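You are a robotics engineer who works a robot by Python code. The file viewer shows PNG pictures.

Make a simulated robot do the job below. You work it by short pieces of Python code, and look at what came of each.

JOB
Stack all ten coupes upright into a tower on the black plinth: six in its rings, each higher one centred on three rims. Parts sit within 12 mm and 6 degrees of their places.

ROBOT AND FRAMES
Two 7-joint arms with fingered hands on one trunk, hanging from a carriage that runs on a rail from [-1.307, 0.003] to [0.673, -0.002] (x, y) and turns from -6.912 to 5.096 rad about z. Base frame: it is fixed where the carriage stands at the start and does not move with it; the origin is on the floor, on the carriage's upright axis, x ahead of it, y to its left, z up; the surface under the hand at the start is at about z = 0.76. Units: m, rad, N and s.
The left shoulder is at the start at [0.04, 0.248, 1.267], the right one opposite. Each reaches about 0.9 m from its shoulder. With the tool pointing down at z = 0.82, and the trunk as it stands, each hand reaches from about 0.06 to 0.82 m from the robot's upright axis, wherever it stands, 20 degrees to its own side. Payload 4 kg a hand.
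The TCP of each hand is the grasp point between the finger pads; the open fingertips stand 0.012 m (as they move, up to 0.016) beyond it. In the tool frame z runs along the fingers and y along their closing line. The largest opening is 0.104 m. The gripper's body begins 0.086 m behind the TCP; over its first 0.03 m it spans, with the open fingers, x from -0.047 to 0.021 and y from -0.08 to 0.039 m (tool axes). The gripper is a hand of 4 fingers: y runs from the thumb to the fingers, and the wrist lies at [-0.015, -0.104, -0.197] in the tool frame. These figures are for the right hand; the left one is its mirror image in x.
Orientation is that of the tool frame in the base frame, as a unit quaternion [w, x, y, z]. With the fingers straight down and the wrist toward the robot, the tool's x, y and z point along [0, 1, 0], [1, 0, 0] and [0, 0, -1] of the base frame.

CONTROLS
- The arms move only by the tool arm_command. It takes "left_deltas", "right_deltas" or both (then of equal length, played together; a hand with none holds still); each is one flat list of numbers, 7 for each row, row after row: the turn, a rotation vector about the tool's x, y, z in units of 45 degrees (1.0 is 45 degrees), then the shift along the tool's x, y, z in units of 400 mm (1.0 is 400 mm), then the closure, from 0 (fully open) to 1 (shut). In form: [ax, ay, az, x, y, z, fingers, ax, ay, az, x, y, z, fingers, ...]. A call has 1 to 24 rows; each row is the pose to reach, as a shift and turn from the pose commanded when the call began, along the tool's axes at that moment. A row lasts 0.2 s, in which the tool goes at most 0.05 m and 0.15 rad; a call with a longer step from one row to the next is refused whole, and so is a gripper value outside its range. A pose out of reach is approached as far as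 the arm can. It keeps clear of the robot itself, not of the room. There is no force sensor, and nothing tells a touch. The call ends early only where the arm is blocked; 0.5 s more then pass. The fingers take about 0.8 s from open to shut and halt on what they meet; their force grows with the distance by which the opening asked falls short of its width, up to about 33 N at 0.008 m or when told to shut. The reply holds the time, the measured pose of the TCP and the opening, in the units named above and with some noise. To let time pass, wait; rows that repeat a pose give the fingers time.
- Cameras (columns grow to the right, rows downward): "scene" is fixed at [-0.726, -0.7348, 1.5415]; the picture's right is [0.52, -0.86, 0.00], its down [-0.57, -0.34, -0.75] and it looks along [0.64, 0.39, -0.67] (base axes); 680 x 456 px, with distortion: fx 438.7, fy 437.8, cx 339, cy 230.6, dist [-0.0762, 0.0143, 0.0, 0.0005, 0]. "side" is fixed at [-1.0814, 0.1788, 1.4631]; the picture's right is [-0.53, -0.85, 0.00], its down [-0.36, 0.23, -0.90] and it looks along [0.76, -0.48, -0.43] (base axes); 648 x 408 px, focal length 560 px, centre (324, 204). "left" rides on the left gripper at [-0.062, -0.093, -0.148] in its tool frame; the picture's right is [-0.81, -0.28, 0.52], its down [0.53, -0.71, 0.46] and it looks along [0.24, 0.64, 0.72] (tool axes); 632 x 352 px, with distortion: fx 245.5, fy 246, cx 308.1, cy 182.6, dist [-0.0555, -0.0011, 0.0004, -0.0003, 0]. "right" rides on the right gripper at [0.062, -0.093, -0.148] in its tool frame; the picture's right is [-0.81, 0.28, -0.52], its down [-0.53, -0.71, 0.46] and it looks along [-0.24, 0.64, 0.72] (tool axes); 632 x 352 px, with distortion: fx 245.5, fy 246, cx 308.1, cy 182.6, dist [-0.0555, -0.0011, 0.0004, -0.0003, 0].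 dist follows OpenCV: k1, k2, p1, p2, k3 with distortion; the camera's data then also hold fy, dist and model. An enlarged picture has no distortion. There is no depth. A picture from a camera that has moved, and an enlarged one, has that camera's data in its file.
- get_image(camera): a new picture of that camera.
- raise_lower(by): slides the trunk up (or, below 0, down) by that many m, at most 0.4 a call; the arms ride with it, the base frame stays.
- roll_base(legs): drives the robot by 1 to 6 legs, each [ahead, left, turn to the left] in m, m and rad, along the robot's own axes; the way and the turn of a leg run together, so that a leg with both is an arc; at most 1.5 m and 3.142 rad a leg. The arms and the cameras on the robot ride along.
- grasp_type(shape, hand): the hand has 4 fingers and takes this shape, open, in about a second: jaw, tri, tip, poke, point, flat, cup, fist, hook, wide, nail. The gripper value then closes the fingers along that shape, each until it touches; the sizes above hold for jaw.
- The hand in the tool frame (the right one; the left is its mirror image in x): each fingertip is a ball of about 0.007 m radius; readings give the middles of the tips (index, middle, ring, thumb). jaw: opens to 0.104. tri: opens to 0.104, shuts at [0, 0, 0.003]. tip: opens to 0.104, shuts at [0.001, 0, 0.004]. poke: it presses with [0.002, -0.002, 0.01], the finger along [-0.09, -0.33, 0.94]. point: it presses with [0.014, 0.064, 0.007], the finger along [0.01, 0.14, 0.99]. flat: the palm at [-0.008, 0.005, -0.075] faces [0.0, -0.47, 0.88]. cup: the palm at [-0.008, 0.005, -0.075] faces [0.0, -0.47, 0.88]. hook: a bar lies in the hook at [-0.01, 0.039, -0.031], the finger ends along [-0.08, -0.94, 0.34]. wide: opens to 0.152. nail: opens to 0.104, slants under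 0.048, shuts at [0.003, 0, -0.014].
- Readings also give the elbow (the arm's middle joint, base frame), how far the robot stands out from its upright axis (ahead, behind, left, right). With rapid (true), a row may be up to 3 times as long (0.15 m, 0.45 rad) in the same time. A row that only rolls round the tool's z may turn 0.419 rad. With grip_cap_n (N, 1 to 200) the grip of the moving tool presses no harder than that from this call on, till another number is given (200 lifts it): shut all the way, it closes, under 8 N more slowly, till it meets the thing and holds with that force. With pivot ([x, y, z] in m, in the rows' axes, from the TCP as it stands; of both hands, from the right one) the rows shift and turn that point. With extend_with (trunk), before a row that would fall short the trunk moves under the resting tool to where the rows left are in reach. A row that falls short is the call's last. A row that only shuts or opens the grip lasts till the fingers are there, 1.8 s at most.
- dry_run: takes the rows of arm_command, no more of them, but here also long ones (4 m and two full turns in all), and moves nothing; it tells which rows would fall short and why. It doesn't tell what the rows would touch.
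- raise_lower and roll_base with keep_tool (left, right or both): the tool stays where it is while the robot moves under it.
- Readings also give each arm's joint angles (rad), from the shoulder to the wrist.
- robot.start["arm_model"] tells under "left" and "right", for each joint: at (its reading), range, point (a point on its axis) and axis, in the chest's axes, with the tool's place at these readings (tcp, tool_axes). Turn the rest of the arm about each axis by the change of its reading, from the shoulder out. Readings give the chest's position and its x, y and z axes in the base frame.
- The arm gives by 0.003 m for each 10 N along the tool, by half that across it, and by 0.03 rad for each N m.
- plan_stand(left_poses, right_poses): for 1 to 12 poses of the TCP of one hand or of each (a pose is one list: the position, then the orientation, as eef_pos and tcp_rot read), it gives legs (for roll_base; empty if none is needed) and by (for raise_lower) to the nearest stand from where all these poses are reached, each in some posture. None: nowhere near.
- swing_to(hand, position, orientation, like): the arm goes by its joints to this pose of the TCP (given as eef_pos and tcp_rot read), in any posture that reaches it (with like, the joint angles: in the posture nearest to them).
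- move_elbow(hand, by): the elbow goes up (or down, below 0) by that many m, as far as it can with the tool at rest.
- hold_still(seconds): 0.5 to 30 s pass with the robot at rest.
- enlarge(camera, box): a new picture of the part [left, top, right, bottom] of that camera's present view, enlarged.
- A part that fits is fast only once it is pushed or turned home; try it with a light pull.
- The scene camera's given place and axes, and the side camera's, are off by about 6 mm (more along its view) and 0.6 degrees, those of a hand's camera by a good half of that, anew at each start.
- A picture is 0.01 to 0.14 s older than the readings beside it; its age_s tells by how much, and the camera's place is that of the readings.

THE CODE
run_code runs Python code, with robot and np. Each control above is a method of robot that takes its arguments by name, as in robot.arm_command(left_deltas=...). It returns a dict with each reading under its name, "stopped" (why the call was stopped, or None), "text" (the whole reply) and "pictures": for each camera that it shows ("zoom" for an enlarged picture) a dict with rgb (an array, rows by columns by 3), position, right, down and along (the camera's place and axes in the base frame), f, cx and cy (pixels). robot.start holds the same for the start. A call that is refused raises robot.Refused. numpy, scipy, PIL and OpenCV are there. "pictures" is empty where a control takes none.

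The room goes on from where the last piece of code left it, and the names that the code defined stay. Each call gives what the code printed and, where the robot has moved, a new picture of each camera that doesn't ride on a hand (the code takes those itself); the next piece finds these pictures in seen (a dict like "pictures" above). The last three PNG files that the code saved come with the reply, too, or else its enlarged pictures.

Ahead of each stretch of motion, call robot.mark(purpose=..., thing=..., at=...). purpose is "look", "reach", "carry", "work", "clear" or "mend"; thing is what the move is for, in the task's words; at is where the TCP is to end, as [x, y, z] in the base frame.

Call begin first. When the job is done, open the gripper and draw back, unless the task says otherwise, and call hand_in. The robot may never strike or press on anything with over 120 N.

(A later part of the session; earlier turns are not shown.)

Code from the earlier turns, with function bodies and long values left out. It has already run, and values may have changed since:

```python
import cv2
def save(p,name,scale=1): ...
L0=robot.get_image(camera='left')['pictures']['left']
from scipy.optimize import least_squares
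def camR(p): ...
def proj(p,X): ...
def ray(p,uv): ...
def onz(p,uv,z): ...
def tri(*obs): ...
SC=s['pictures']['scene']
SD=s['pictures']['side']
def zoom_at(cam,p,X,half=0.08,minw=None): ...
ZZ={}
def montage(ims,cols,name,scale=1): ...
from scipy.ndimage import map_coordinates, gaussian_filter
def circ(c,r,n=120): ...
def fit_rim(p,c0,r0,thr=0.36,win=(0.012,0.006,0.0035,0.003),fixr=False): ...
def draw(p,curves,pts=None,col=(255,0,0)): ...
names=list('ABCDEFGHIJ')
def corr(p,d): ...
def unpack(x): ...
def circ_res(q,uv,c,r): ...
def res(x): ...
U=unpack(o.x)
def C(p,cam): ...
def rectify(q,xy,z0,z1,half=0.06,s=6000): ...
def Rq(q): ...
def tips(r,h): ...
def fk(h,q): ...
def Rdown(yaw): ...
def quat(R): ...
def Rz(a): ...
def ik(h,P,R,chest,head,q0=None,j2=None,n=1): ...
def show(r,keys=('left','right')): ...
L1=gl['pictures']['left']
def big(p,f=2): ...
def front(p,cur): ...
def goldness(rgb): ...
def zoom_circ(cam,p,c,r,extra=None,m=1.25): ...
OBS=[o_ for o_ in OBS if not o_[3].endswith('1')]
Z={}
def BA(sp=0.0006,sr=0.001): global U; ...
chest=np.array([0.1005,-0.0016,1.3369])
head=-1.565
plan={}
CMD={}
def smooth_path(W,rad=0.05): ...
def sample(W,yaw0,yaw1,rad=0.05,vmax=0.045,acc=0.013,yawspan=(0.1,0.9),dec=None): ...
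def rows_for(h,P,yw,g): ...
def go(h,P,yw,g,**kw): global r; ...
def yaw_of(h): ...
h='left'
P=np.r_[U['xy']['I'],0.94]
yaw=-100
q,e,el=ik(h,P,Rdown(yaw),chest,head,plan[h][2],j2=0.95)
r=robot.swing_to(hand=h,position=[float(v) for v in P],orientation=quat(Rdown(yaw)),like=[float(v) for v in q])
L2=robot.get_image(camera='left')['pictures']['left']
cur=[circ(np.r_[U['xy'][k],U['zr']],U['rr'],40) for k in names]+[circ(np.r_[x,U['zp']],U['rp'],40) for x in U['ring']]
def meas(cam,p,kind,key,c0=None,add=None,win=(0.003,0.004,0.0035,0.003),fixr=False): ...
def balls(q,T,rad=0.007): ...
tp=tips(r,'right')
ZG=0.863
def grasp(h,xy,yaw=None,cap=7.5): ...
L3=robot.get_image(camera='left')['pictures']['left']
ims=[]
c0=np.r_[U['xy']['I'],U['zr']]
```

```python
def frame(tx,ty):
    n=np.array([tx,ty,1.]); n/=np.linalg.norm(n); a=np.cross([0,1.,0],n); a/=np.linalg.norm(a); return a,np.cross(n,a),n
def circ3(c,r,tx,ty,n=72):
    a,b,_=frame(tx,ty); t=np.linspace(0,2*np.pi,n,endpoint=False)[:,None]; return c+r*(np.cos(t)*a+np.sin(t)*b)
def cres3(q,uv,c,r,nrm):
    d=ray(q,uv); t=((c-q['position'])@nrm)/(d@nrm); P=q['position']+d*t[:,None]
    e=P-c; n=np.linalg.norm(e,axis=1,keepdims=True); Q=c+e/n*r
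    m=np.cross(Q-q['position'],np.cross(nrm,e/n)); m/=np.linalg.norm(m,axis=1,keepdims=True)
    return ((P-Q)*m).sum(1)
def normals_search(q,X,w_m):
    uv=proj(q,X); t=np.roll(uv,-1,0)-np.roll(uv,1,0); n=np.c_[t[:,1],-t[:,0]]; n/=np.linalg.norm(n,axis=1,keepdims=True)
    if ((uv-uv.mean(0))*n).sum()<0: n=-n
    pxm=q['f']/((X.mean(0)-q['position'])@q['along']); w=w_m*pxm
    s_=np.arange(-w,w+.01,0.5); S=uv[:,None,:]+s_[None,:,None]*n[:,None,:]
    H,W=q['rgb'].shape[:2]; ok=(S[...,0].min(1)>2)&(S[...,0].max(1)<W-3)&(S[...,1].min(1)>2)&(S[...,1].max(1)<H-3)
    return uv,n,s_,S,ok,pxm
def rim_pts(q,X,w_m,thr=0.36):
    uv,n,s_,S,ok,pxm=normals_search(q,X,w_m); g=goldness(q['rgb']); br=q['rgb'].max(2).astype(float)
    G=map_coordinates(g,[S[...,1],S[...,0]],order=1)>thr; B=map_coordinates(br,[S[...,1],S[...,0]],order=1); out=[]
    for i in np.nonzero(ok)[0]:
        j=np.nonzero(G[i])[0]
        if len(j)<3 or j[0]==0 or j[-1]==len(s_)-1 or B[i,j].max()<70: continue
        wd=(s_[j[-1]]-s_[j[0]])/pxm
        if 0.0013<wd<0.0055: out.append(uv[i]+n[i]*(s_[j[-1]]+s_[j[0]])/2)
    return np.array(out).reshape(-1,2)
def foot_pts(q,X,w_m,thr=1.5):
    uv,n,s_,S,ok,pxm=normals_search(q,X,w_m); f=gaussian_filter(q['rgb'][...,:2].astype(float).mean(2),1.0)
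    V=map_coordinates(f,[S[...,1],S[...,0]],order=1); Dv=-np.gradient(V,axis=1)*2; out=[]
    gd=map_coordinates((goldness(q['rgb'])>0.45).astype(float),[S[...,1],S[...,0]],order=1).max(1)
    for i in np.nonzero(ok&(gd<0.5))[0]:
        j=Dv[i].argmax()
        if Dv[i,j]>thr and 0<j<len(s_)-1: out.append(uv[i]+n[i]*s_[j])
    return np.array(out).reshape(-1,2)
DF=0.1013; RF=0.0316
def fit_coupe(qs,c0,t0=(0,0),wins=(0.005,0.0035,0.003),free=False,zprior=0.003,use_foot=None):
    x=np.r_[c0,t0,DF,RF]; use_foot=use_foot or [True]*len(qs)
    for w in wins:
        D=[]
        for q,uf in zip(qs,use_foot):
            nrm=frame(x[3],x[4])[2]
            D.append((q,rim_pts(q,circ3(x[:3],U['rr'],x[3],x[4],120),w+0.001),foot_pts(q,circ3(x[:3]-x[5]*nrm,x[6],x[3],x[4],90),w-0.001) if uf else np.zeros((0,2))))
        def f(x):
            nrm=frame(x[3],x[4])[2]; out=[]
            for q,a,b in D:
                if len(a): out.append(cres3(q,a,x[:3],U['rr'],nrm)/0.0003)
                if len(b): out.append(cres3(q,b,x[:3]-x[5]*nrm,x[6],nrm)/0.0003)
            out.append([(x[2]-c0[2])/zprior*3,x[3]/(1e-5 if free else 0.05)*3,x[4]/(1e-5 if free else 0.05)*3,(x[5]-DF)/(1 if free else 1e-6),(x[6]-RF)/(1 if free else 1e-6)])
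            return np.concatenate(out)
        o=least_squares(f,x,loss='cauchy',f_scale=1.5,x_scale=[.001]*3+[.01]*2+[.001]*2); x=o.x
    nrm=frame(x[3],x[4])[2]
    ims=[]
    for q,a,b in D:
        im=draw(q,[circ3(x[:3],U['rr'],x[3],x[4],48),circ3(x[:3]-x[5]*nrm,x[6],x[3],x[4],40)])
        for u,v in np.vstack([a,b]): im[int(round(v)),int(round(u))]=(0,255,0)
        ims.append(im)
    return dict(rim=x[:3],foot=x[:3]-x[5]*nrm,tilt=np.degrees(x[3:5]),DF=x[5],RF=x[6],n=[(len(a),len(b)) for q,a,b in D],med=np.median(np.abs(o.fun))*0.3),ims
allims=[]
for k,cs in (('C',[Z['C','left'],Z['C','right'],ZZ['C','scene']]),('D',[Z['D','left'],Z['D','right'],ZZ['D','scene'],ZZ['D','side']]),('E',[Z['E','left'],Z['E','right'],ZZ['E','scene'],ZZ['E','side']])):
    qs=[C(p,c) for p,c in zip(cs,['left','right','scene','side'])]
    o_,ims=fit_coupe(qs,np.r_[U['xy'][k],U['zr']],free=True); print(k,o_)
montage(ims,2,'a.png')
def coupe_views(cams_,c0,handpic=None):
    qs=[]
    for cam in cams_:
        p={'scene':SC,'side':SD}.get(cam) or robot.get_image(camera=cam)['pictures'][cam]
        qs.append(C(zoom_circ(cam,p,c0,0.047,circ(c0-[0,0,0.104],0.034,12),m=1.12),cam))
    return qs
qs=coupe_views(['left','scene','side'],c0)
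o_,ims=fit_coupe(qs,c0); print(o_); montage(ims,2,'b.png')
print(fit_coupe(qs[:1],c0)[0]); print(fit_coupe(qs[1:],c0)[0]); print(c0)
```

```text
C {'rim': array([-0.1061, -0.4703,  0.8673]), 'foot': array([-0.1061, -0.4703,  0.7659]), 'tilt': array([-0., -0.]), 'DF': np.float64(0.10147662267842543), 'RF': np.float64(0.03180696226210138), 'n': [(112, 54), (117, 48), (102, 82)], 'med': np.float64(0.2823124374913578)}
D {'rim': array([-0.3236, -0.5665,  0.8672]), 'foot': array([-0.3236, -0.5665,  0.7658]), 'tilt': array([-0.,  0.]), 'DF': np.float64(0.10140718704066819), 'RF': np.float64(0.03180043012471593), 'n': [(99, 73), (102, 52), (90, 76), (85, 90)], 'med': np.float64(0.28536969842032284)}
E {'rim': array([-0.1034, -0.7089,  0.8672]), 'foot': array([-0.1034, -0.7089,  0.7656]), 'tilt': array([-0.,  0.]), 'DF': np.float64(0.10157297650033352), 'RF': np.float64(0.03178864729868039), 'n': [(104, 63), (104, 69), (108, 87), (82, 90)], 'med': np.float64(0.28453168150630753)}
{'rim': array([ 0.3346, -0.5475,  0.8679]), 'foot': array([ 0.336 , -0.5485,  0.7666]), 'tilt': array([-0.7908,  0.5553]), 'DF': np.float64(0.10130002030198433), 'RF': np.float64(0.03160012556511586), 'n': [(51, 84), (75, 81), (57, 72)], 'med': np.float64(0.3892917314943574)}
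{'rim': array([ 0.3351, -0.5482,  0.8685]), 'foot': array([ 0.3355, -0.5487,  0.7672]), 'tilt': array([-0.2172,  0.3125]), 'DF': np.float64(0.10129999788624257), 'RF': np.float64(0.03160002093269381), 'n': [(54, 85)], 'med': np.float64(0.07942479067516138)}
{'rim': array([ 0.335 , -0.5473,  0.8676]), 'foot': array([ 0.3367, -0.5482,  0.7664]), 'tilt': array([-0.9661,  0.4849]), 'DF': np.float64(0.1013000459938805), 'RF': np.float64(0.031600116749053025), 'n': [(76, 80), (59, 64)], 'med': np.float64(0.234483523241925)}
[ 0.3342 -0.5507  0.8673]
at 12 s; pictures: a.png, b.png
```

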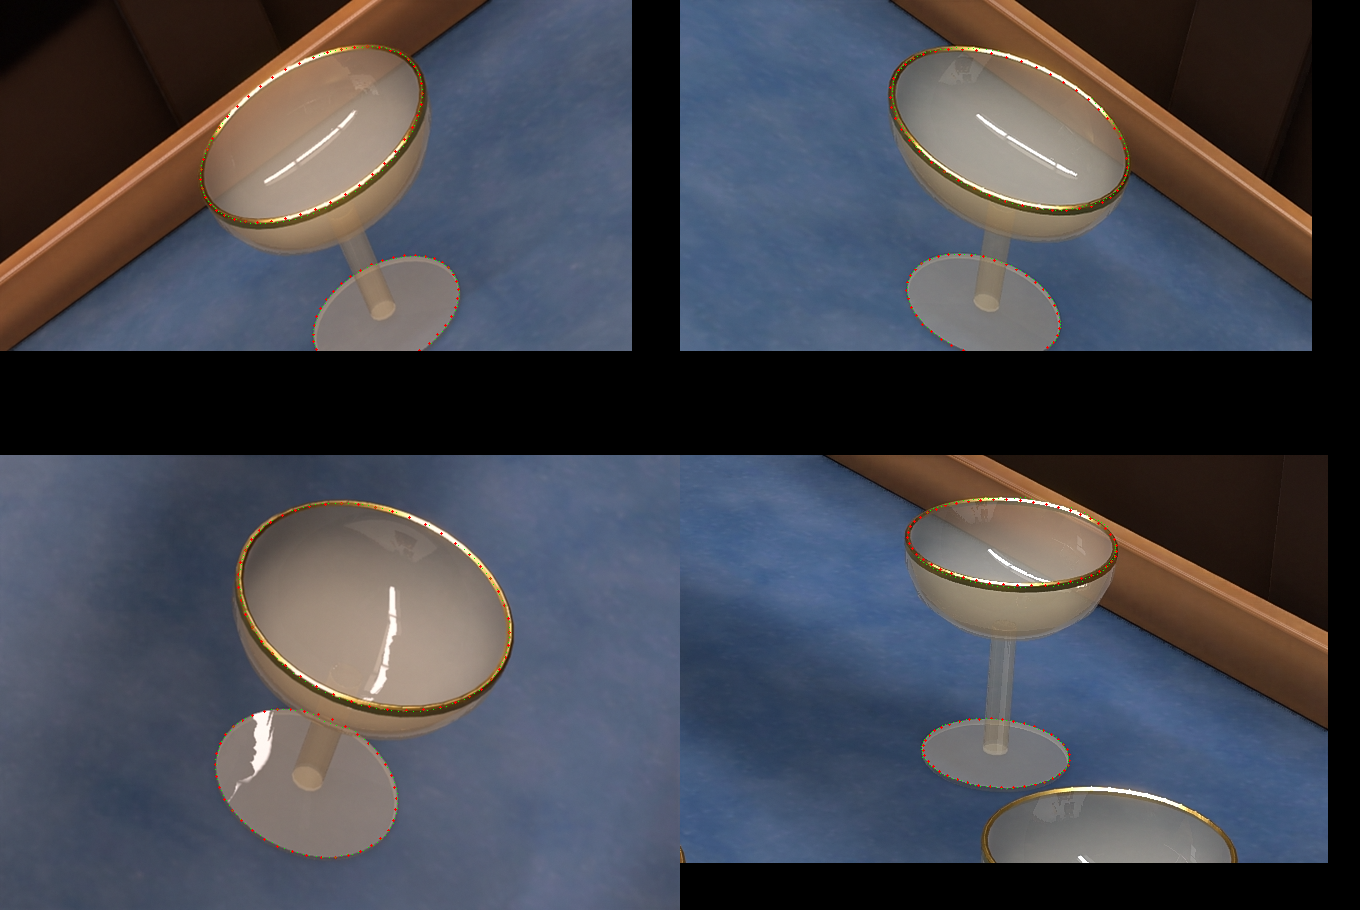

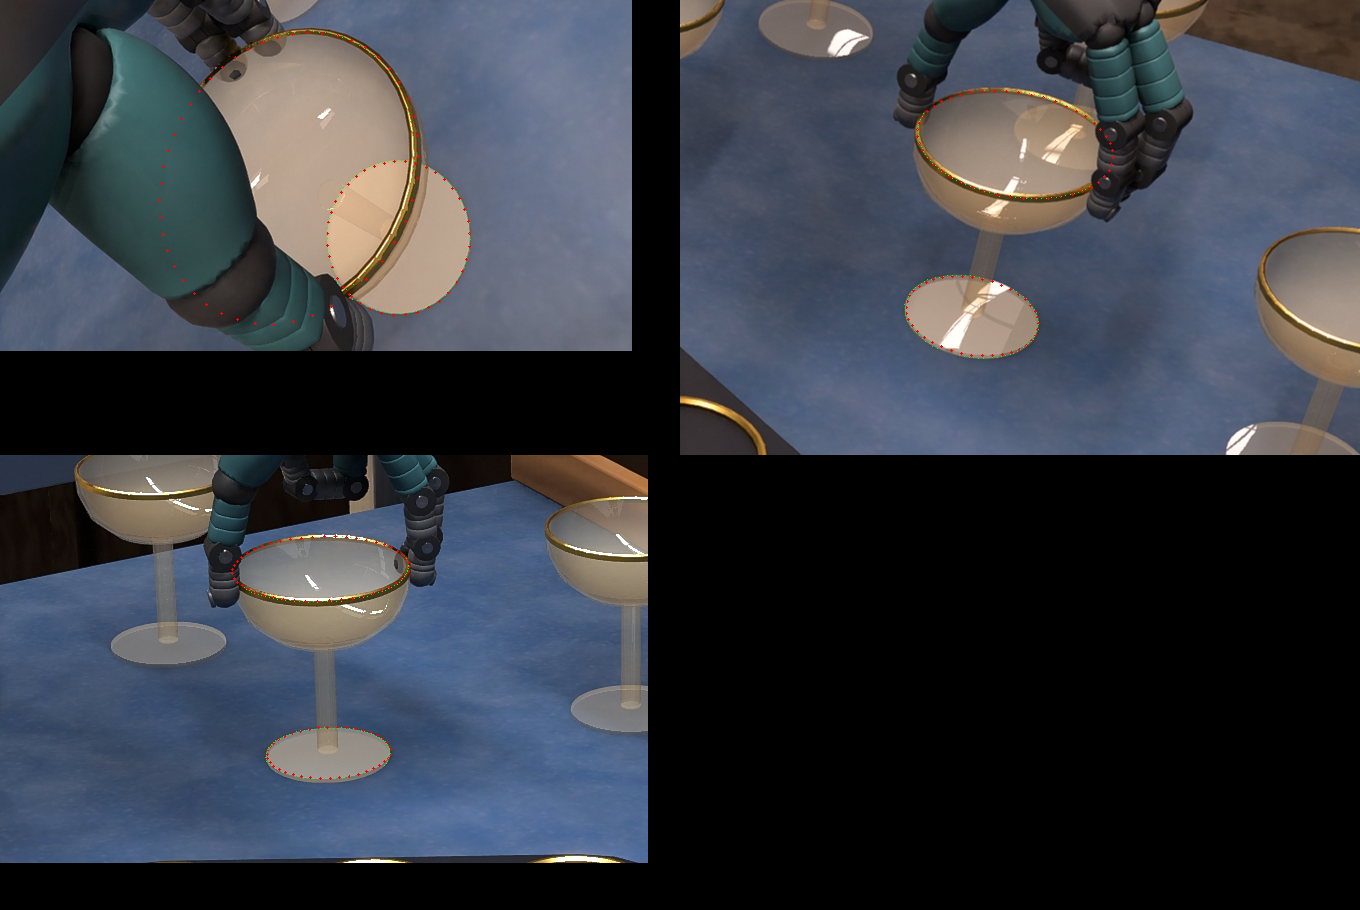

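```python
DF=0.1015;RF=0.0318
HELD={}
def inhand(h,show_=None,c0=None,extra=()):
    P,R=CMD[h]
    if c0 is None: c0=P+R@HELD[h]['rim']
    qs=coupe_views([h]+list(extra),c0)
    o_,ims=fit_coupe(qs[:1],c0,zprior=0.002)
    HELD[h]=dict(rim=R.T@(o_['rim']-P),foot=R.T@(o_['foot']-P))
    print(h,'in hand: rim',o_['rim'],'foot',o_['foot'],'tilt',o_['tilt'].round(2),o_['n'],'med',round(o_['med'],2),'| tool mm',(HELD[h]['rim']*1000).round(1),(HELD[h]['foot']*1000).round(1))
    if extra:
        o2,im2=fit_coupe(qs[1:],o_['rim'],zprior=0.002); ims+=im2
        print('   fixed cams: rim',o2['rim'],'foot',o2['foot'],'tilt',o2['tilt'].round(2),o2['n'],'med',round(o2['med'],2))
    return o_,ims,qs
o_,ims,qs=inhand('left',c0=np.array([0.335,-0.548,0.868]))
ZRIM=[U['zr']+0.018]
def place_pose(h,xy,zrim,yaw,wfoot=0.5):
    R=Rdown(yaw); off=R@(wfoot*HELD[h]['foot']+(1-wfoot)*HELD[h]['rim'])
    return np.r_[np.array(xy)-off[:2],zrim-(R@HELD[h]['rim'])[2]]
h='left'; yaw=-110
G=place_pose(h,U['ring'][5],ZRIM[0],yaw); P0=CMD[h][0]
robot.mark(purpose='carry',thing='coupe',at=[float(v) for v in G])
P,yw=sample([P0,np.r_[P0[:2],0.935],np.r_[G[:2],0.935],G+[0,0,0.012]],yaw_of(h),yaw,rad=0.06,acc=0.012,dec=0.009)
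go(h,P,yw,1)
o_,ims,qs=inhand('left',extra=['scene','side'])
p=robot.get_image(camera=h)['pictures'][h]
ims.append(meas(h,p,'ring',5)[1])
montage(ims,2,'a.png'); save(p,'l.png',2); print(U['ring'][5])
```

```text
left in hand: rim [ 0.3351 -0.5487  0.8677] foot [ 0.3357 -0.5492  0.7662] tilt [-0.33  0.28] [(52, 83)] med 0.05 | tool mm [ 1.  -1.6 -4.7] [ 1.6 -1.2 96.8]
left t 15.4 stopped None pos [0.1016, -0.554, 0.8935] err mm [0.2 0.5 0.8] rot [-0.0043 -0.0013  0.0026] w 0.0804 elbow [0.4396, -0.2617, 1.1182] q [0.768, 0.375, -1.22, 1.543, 0.386, -1.058, 0.813] chest z 1.3371
left in hand: rim [ 0.1022 -0.5537  0.8985] foot [ 0.102  -0.5544  0.797 ] tilt [0.13 0.41] [(44, 75)] med 0.08 | tool mm [ 0.5 -1.1 -5.8] [ 0.6 -0.3 95.7]
   fixed cams: rim [ 0.1035 -0.5542  0.8977] foot [ 0.1042 -0.5548  0.7962] tilt [-0.4   0.35] [(67, 75), (66, 66)] med 0.16
left ring 5 off mm [-2.   0.2  0. ] r 0.035 48 0.00024
[ 0.1031 -0.5536]
at 15 s; pictures: scene, side, a.png, l.png
```

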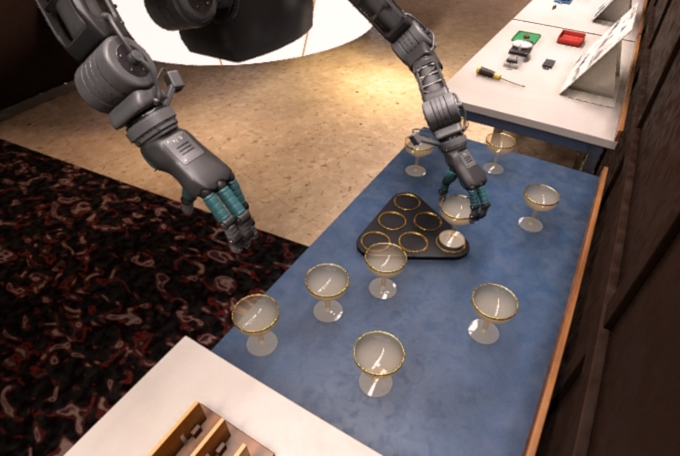

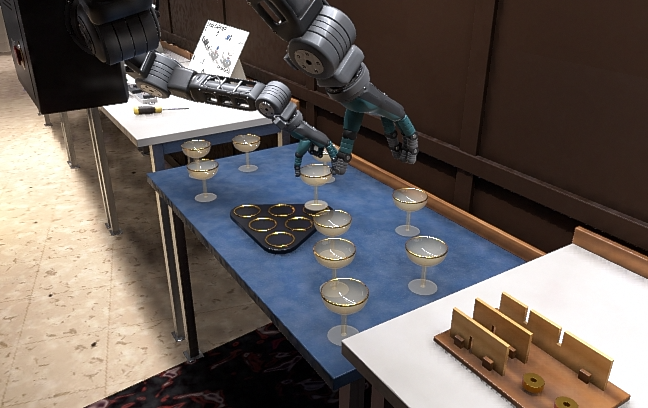

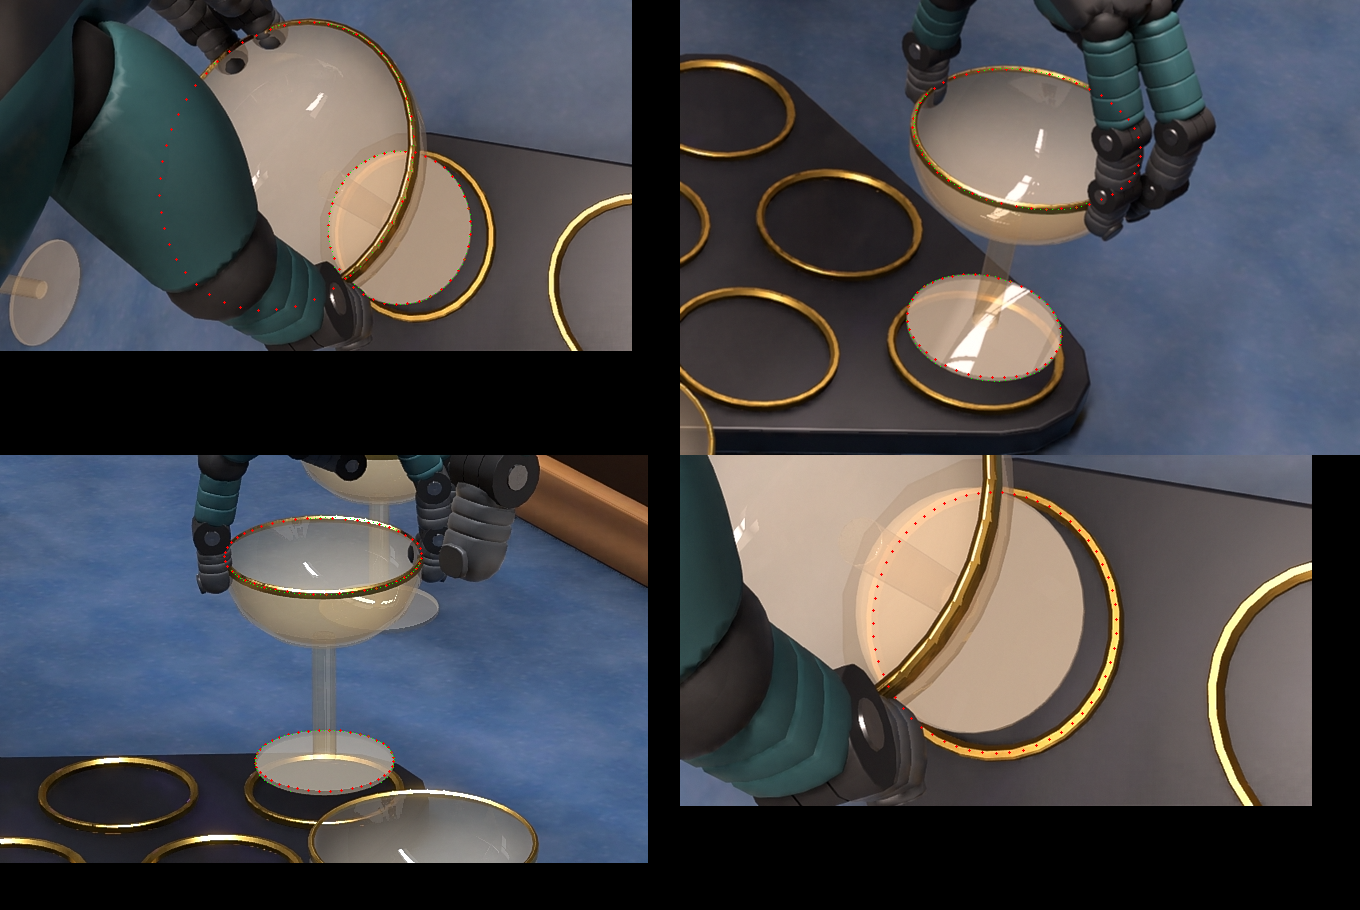

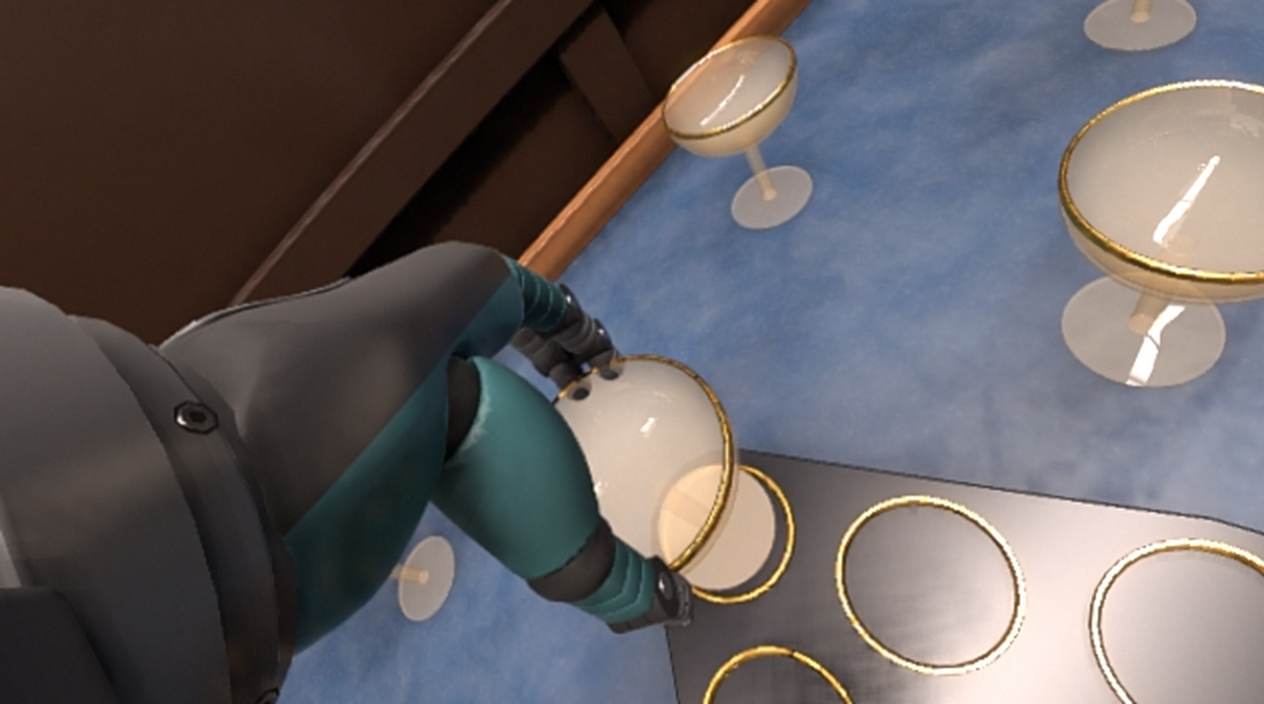

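```python
def setdown(h,d):
    P0=CMD[h][0]; G=P0+np.array(d); y=yaw_of(h)
    robot.mark(purpose='carry',thing='coupe',at=[float(v) for v in G])
    fz=np.array([0.25,0.6,0.85,0.96,1.0]); fx=np.array([0.5,0.9,1,1,1])
    P=np.c_[P0[0]+fx*d[0],P0[1]+fx*d[1],P0[2]+fz*d[2]]
    go(h,P,np.full(5,y),1)
setdown('left',[-0.0009,0.0008,-0.0127])
o_,ims,qs=inhand('left',extra=['scene','side'])
montage(qs,2,'a.png'); print(r['left_fingertips'])
```

```text
left t 16.6 stopped None pos [0.1007, -0.5528, 0.8805] err mm [0.2 0.9 0.5] rot [-0.0027 -0.0036  0.0026] w 0.0804 elbow [0.4385, -0.2598, 1.1153] q [0.754, 0.365, -1.225, 1.517, 0.37, -1.033, 0.815] chest z 1.3371
left in hand: rim [ 0.1008 -0.555   0.8857] foot [ 0.1009 -0.5555  0.7842] tilt [-0.02  0.28] [(45, 80)] med 0.1 | tool mm [ 0.8  1.1 -5.8] [ 1.   1.6 95.7]
   fixed cams: rim [ 0.1029 -0.5536  0.8852] foot [ 0.1038 -0.5542  0.7837] tilt [-0.47  0.34] [(67, 42), (67, 39)] med 0.2
[[-0.0094, 0.0482, 0.0047], [0.0086, 0.0484, 0.0044], [0.0246, -0.0043, -0.066], [0.0002, -0.0486, 0.0028]]
at 17 s; pictures: scene, side, a.png
```

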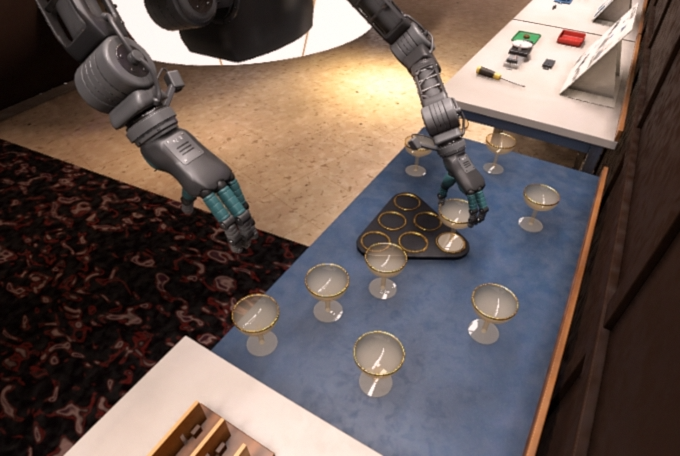

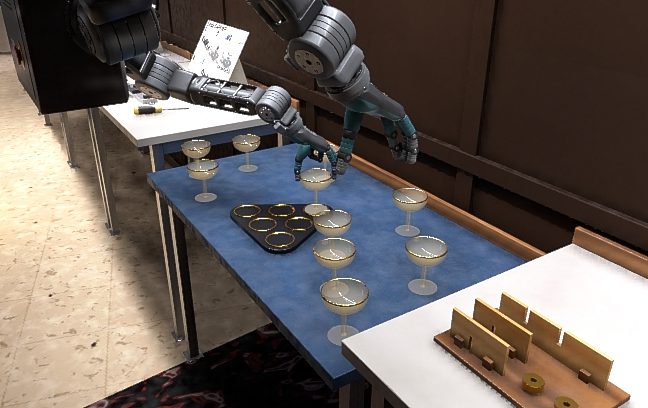

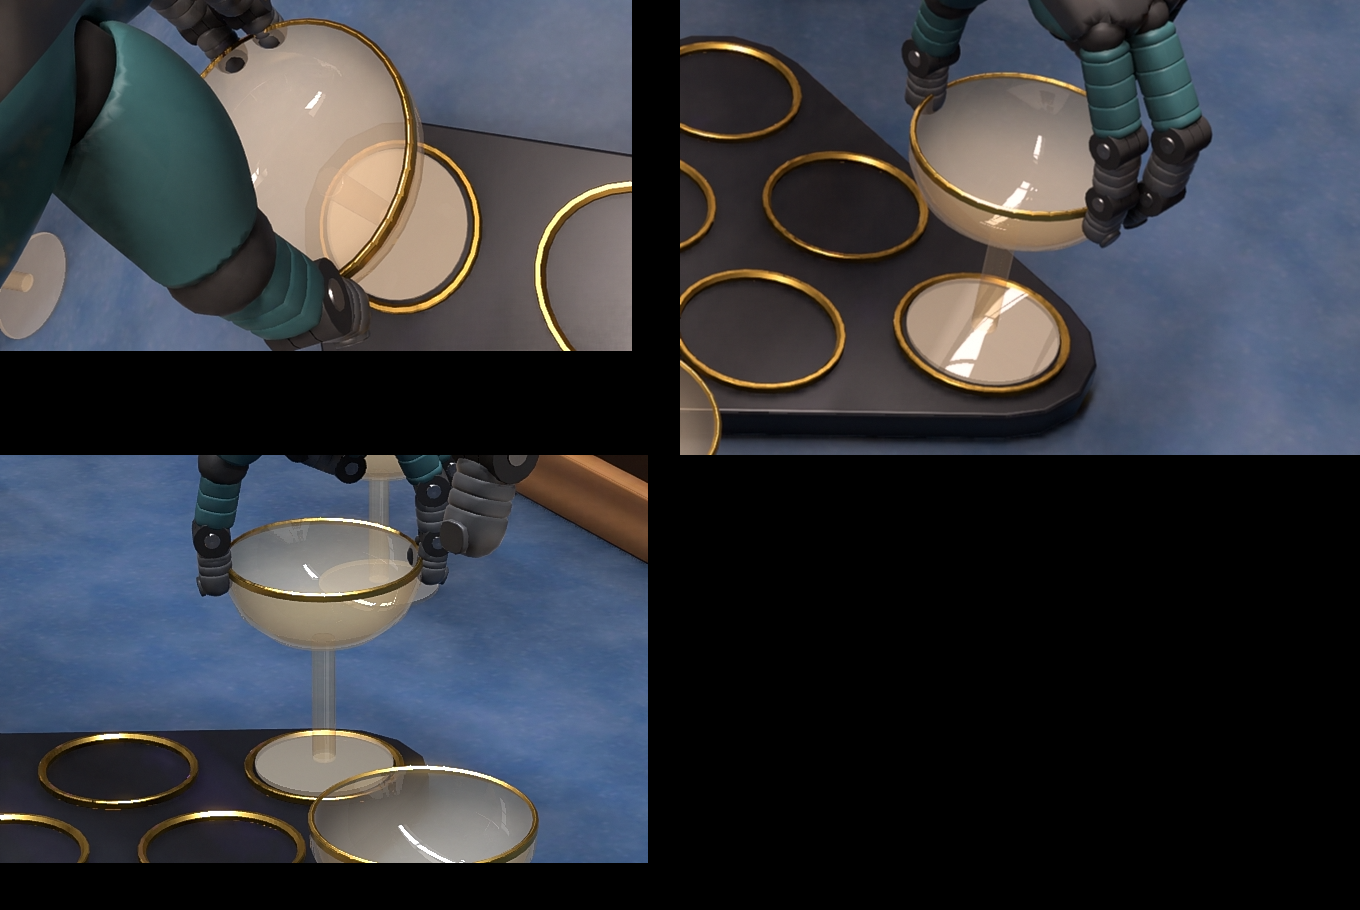

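```python
P0=CMD['left'][0]
go('left',np.array([P0-[0,0,0.0015],P0-[0,0,0.0025]]),np.full(2,yaw_of('left')),1)
o_,ims,qs=inhand('left',extra=['scene','side'])
montage(qs,2,'a.png'); print(r['left_fingertips'])
```

```text
left t 17.5 stopped None pos [0.1004, -0.5546, 0.8779] err mm [-0.1 -0.9  0.4] rot [-0.0027 -0.0036  0.0026] w 0.0597 elbow [0.4396, -0.2604, 1.1158] q [0.752, 0.363, -1.225, 1.508, 0.367, -1.026, 0.813] chest z 1.3371
left in hand: rim [ 0.0976 -0.5445  0.8999] foot [ 0.0973 -0.5462  0.7984] tilt [0.18 0.94] [(0, 31)] med 0.18 | tool mm [ -5.8  -7.6 -22.4] [-5.5 -6.  79.1]
   fixed cams: rim [ 0.0929 -0.5518  0.9   ] foot [ 0.0978 -0.5423  0.7991] tilt [-2.74 -5.37] [(0, 27), (0, 16)] med 0.58
[[-0.0075, 0.037, 0.0047], [0.0091, 0.0383, 0.0038], [0.025, -0.0067, -0.0599], [0.0007, -0.0351, 0.0027]]
at 19 s; pictures: scene, side, a.png
```

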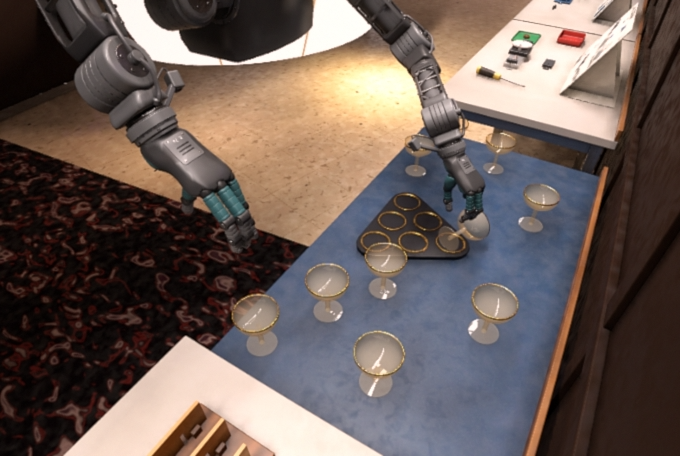

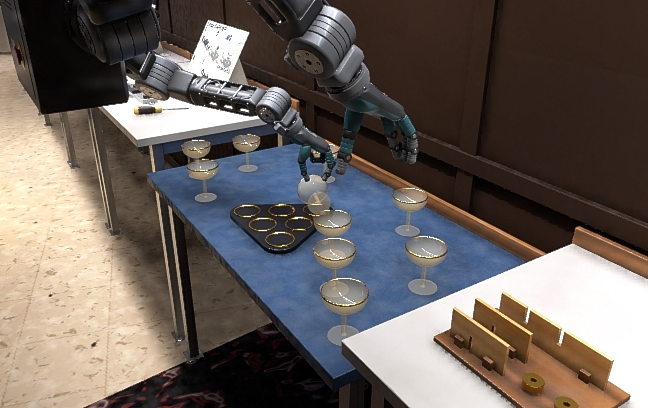

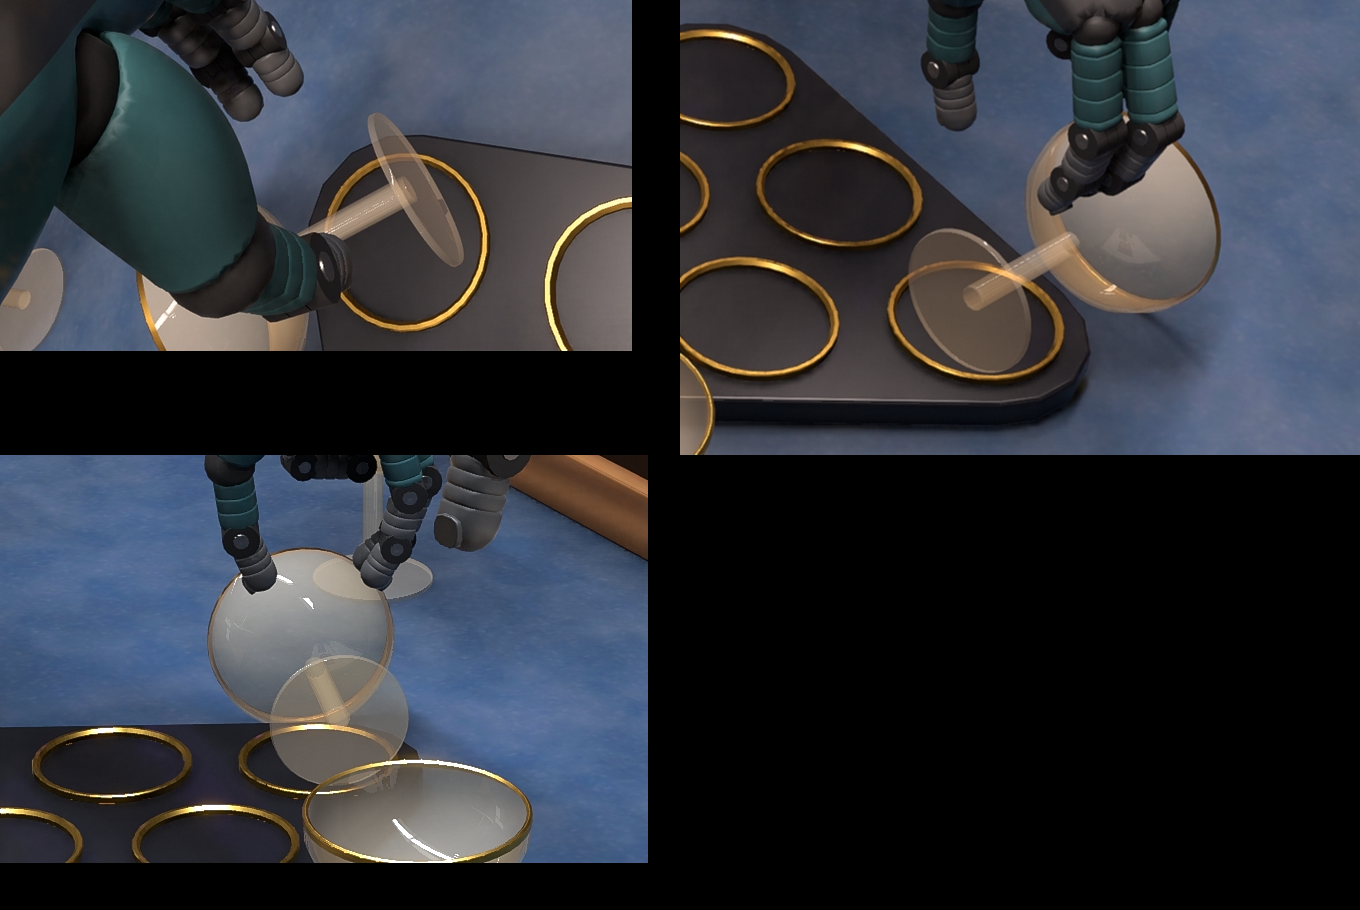

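```python
print(r['text'])
X=np.array([0.15,-0.55,0.82])
za=zoom_at('scene',SC,X,0.10); zb=zoom_at('side',SD,X,0.10)
pl=robot.get_image(camera='left')['pictures']['left']; pr=robot.get_image(camera='right')['pictures']['right']
zl=zoom_circ('left',pl,X,0.08); zr_=zoom_circ('right',pr,X,0.08)
montage([za,zb,zl,zr_],2,'a.png',1.2); save(pl,'l.png',2)
```

```text
time: 17.5
left_eef_pos: [0.1004, -0.5546, 0.8779]
left_tcp_rot: [0.001, 0.985, -0.175, -0.002]
left_gripper_width: 0.0597
left_shape: tri
left_fingertips: [[-0.0075, 0.037, 0.0047], [0.0091, 0.0383, 0.0038], [0.025, -0.0067, -0.0599], [0.0007, -0.0351, 0.0027]]
left_joint angles: [0.752, 0.363, -1.225, 1.508, 0.367, -1.026, 0.813]
left_elbow: [0.4396, -0.2604, 1.1158]
right_eef_pos: [-0.4173, -0.3382, 1.1361]
right_tcp_rot: [-0.001, 1.0, 0.003, 0.0]
right_gripper_width: 0.1041
right_shape: jaw
right_fingertips: [[0.0061, 0.0574, 0.002], [-0.0109, 0.0589, 0.004], [-0.0274, 0.0585, 0.0004], [0.0002, -0.0588, 0.002]]
right_joint angles: [0.229, 2.536, -0.956, 2.262, 0.194, 0.166, 1.873]
right_elbow: [-0.3523, -0.0037, 1.5897]
left joints allow a turn about the tool's z of: [1.92, -1.92]
trunk travel left (down, up): [-0.459, 0.304]
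robot x, y, heading: [0.1021, -0.0003, -1.563]
stands out: [0.625, 0.094, 0.413, 0.585]
chest position: [0.1006, -0.0017, 1.3371]
chest axes: [[0.0064, -1.0, 0.0], [1.0, 0.0064, 0.0], [0.0, 0.0, 1.0]]
at 19 s; pictures: a.png, l.png
```

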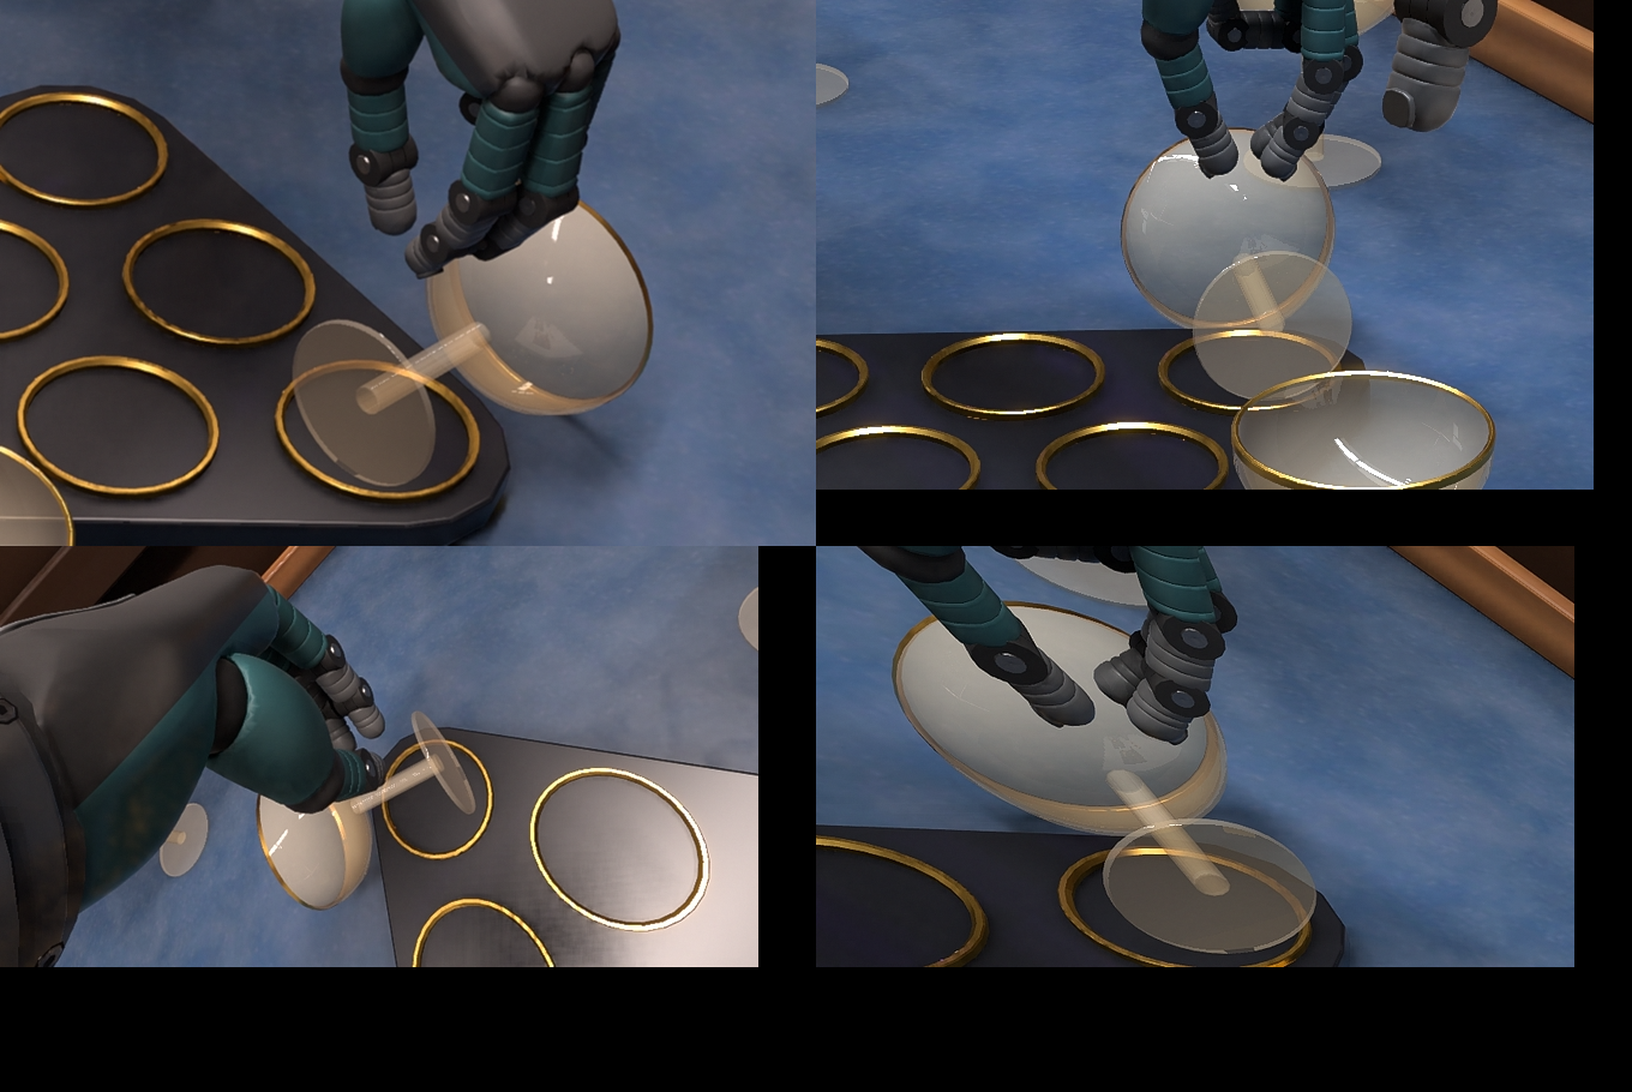

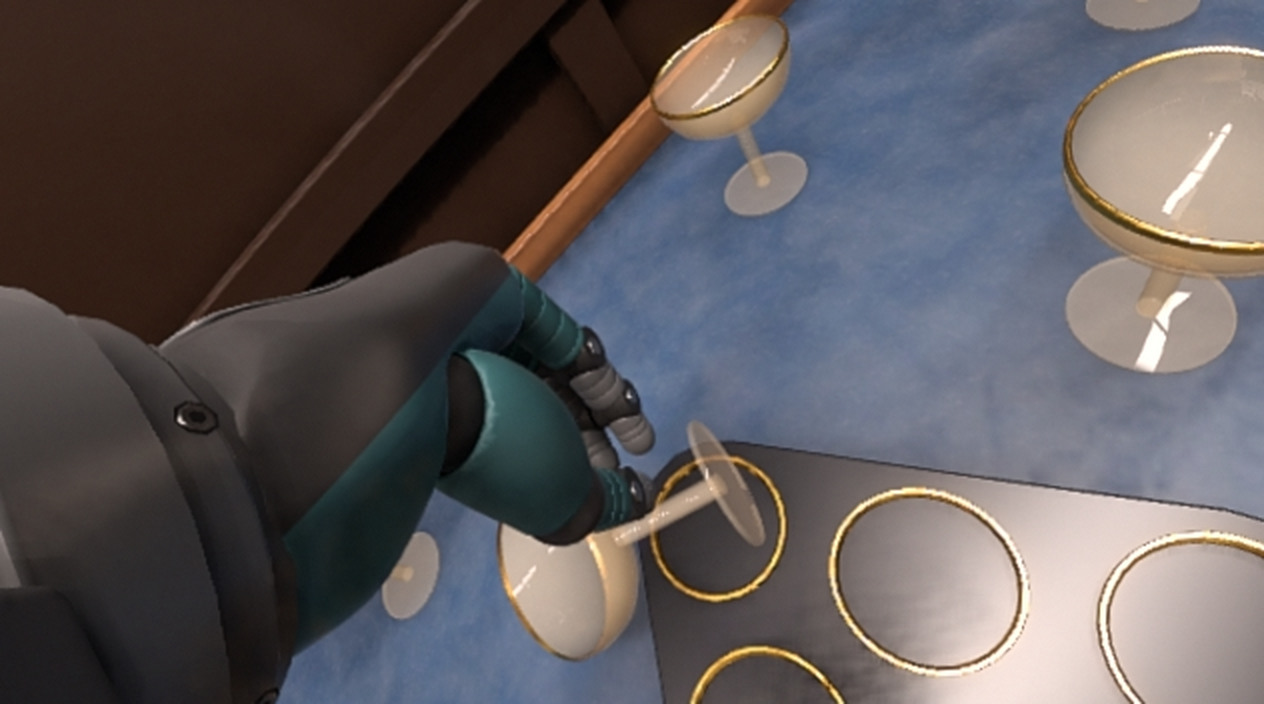

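```python
za=zoom_at('scene',SC,X,0.10); zb=zoom_at('side',SD,X,0.10)
pl=robot.get_image(camera='left')['pictures']['left']; pr=robot.get_image(camera='right')['pictures']['right']
zl=zoom_circ('left',pl,X,0.08); zr_=zoom_circ('right',pr,X,0.08)
qs=[C(za,'scene'),C(zb,'side'),C(zl,'left'),C(zr_,'right')]
B_,e=tri(*zip(qs,np.array([(371,399),(456,325),(436,219),(398,338)])/1.2)); print(B_,np.round(e,4))
T_,e=tri(*zip(qs,np.array([(481,332),(428,264),(356,259),(300,232)])/1.2)); print(T_,np.round(e,4))
ax=(T_-B_)/np.linalg.norm(T_-B_); print(ax,np.linalg.norm(T_-B_))
def circn(c,r_,n_,N=72):
    a=np.cross(n_,[0.01,0.02,1.]); 
    if abs(n_[2])>0.9: a=np.cross(n_,[0,1.,0])
    a/=np.linalg.norm(a); b=np.cross(n_,a); t=np.linspace(0,2*np.pi,N,endpoint=False)[:,None]; return c+r_*(np.cos(t)*a+np.sin(t)*b)
def fit_any(qs,foot0,ax0,wins=(0.005,0.0035,0.003),use_foot=None,thr=0.36):
    x=np.r_[foot0,0,0]; a=np.cross(ax0,[0.3,0.9,0.3]); a/=np.linalg.norm(a); b=np.cross(ax0,a)
    def N(x): n=ax0+x[3]*a+x[4]*b; return n/np.linalg.norm(n)
    use_foot=use_foot or [True]*len(qs)
    def dres(q,uv,c,r_,n):
        Cc=proj(q,circn(c,r_,n,180)); d=np.roll(Cc,-1,0)-Cc
        j=((uv[:,None]-(Cc+d/2)[None])**2).sum(2).argmin(1); e=uv-Cc[j]
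        return (e[:,0]*d[j,1]-e[:,1]*d[j,0])/np.linalg.norm(d[j],axis=1)*((c-q['position'])@q['along'])/q['f']
    for w in wins:
        n=N(x); D=[(q,rim_pts(q,circn(x[:3]+DF*n,U['rr'],n,120),w+0.001,thr),foot_pts(q,circn(x[:3],RF,n,90),w-0.001) if uf else np.zeros((0,2))) for q,uf in zip(qs,use_foot)]
        def f(x):
            n=N(x); out=[]
            for q,p1,p2 in D:
                if len(p1): out.append(dres(q,p1,x[:3]+DF*n,U['rr'],n)/0.0004)
                if len(p2): out.append(dres(q,p2,x[:3],RF,n)/0.0004)
            return np.concatenate(out)
        o=least_squares(f,x,loss='cauchy',f_scale=1.5,x_scale=[.001]*3+[.01]*2); x=o.x
    n=N(x); ims=[]
    for q,p1,p2 in D:
        im=draw(q,[circn(x[:3]+DF*n,U['rr'],n,48),circn(x[:3],RF,n,40),x[:3]+np.linspace(0.002,0.062,7)[:,None]*n])
        for u,v in np.vstack([p1,p2]): im[int(round(v)),int(round(u))]=(0,255,0)
        ims.append(im)
    print('foot',x[:3],'axis',n,'rim',x[:3]+DF*n,[(len(p1),len(p2)) for q,p1,p2 in D],'med',np.median(np.abs(o.fun))*0.4)
    return x[:3],n,ims
F_,AX,ims=fit_any(qs,B_-0.002*ax,ax); montage(ims,2,'a.png',1.2)
print('low foot',F_[2]-0.0318*np.hypot(*AX[:2]),'low rim',(F_+DF*AX)[2]-0.0448*np.hypot(*AX[:2]))
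```

```text
[ 0.0855 -0.5531  0.8093] [0.0011 0.0005 0.0013 0.0008]
[ 0.1394 -0.5735  0.8103] [0.0019 0.0006 0.0021 0.002 ]
[ 0.9353 -0.3533  0.017 ] 0.05759854457235025
foot [ 0.0806 -0.5506  0.8115] axis [ 0.9241 -0.3797 -0.0434] rim [ 0.1744 -0.5891  0.8071] [(14, 71), (6, 79), (27, 83), (2, 84)] med 0.3065621654216553
low foot 0.7797260072483991 low rim 0.7623369788305822
at 19 s; pictures: a.png
```

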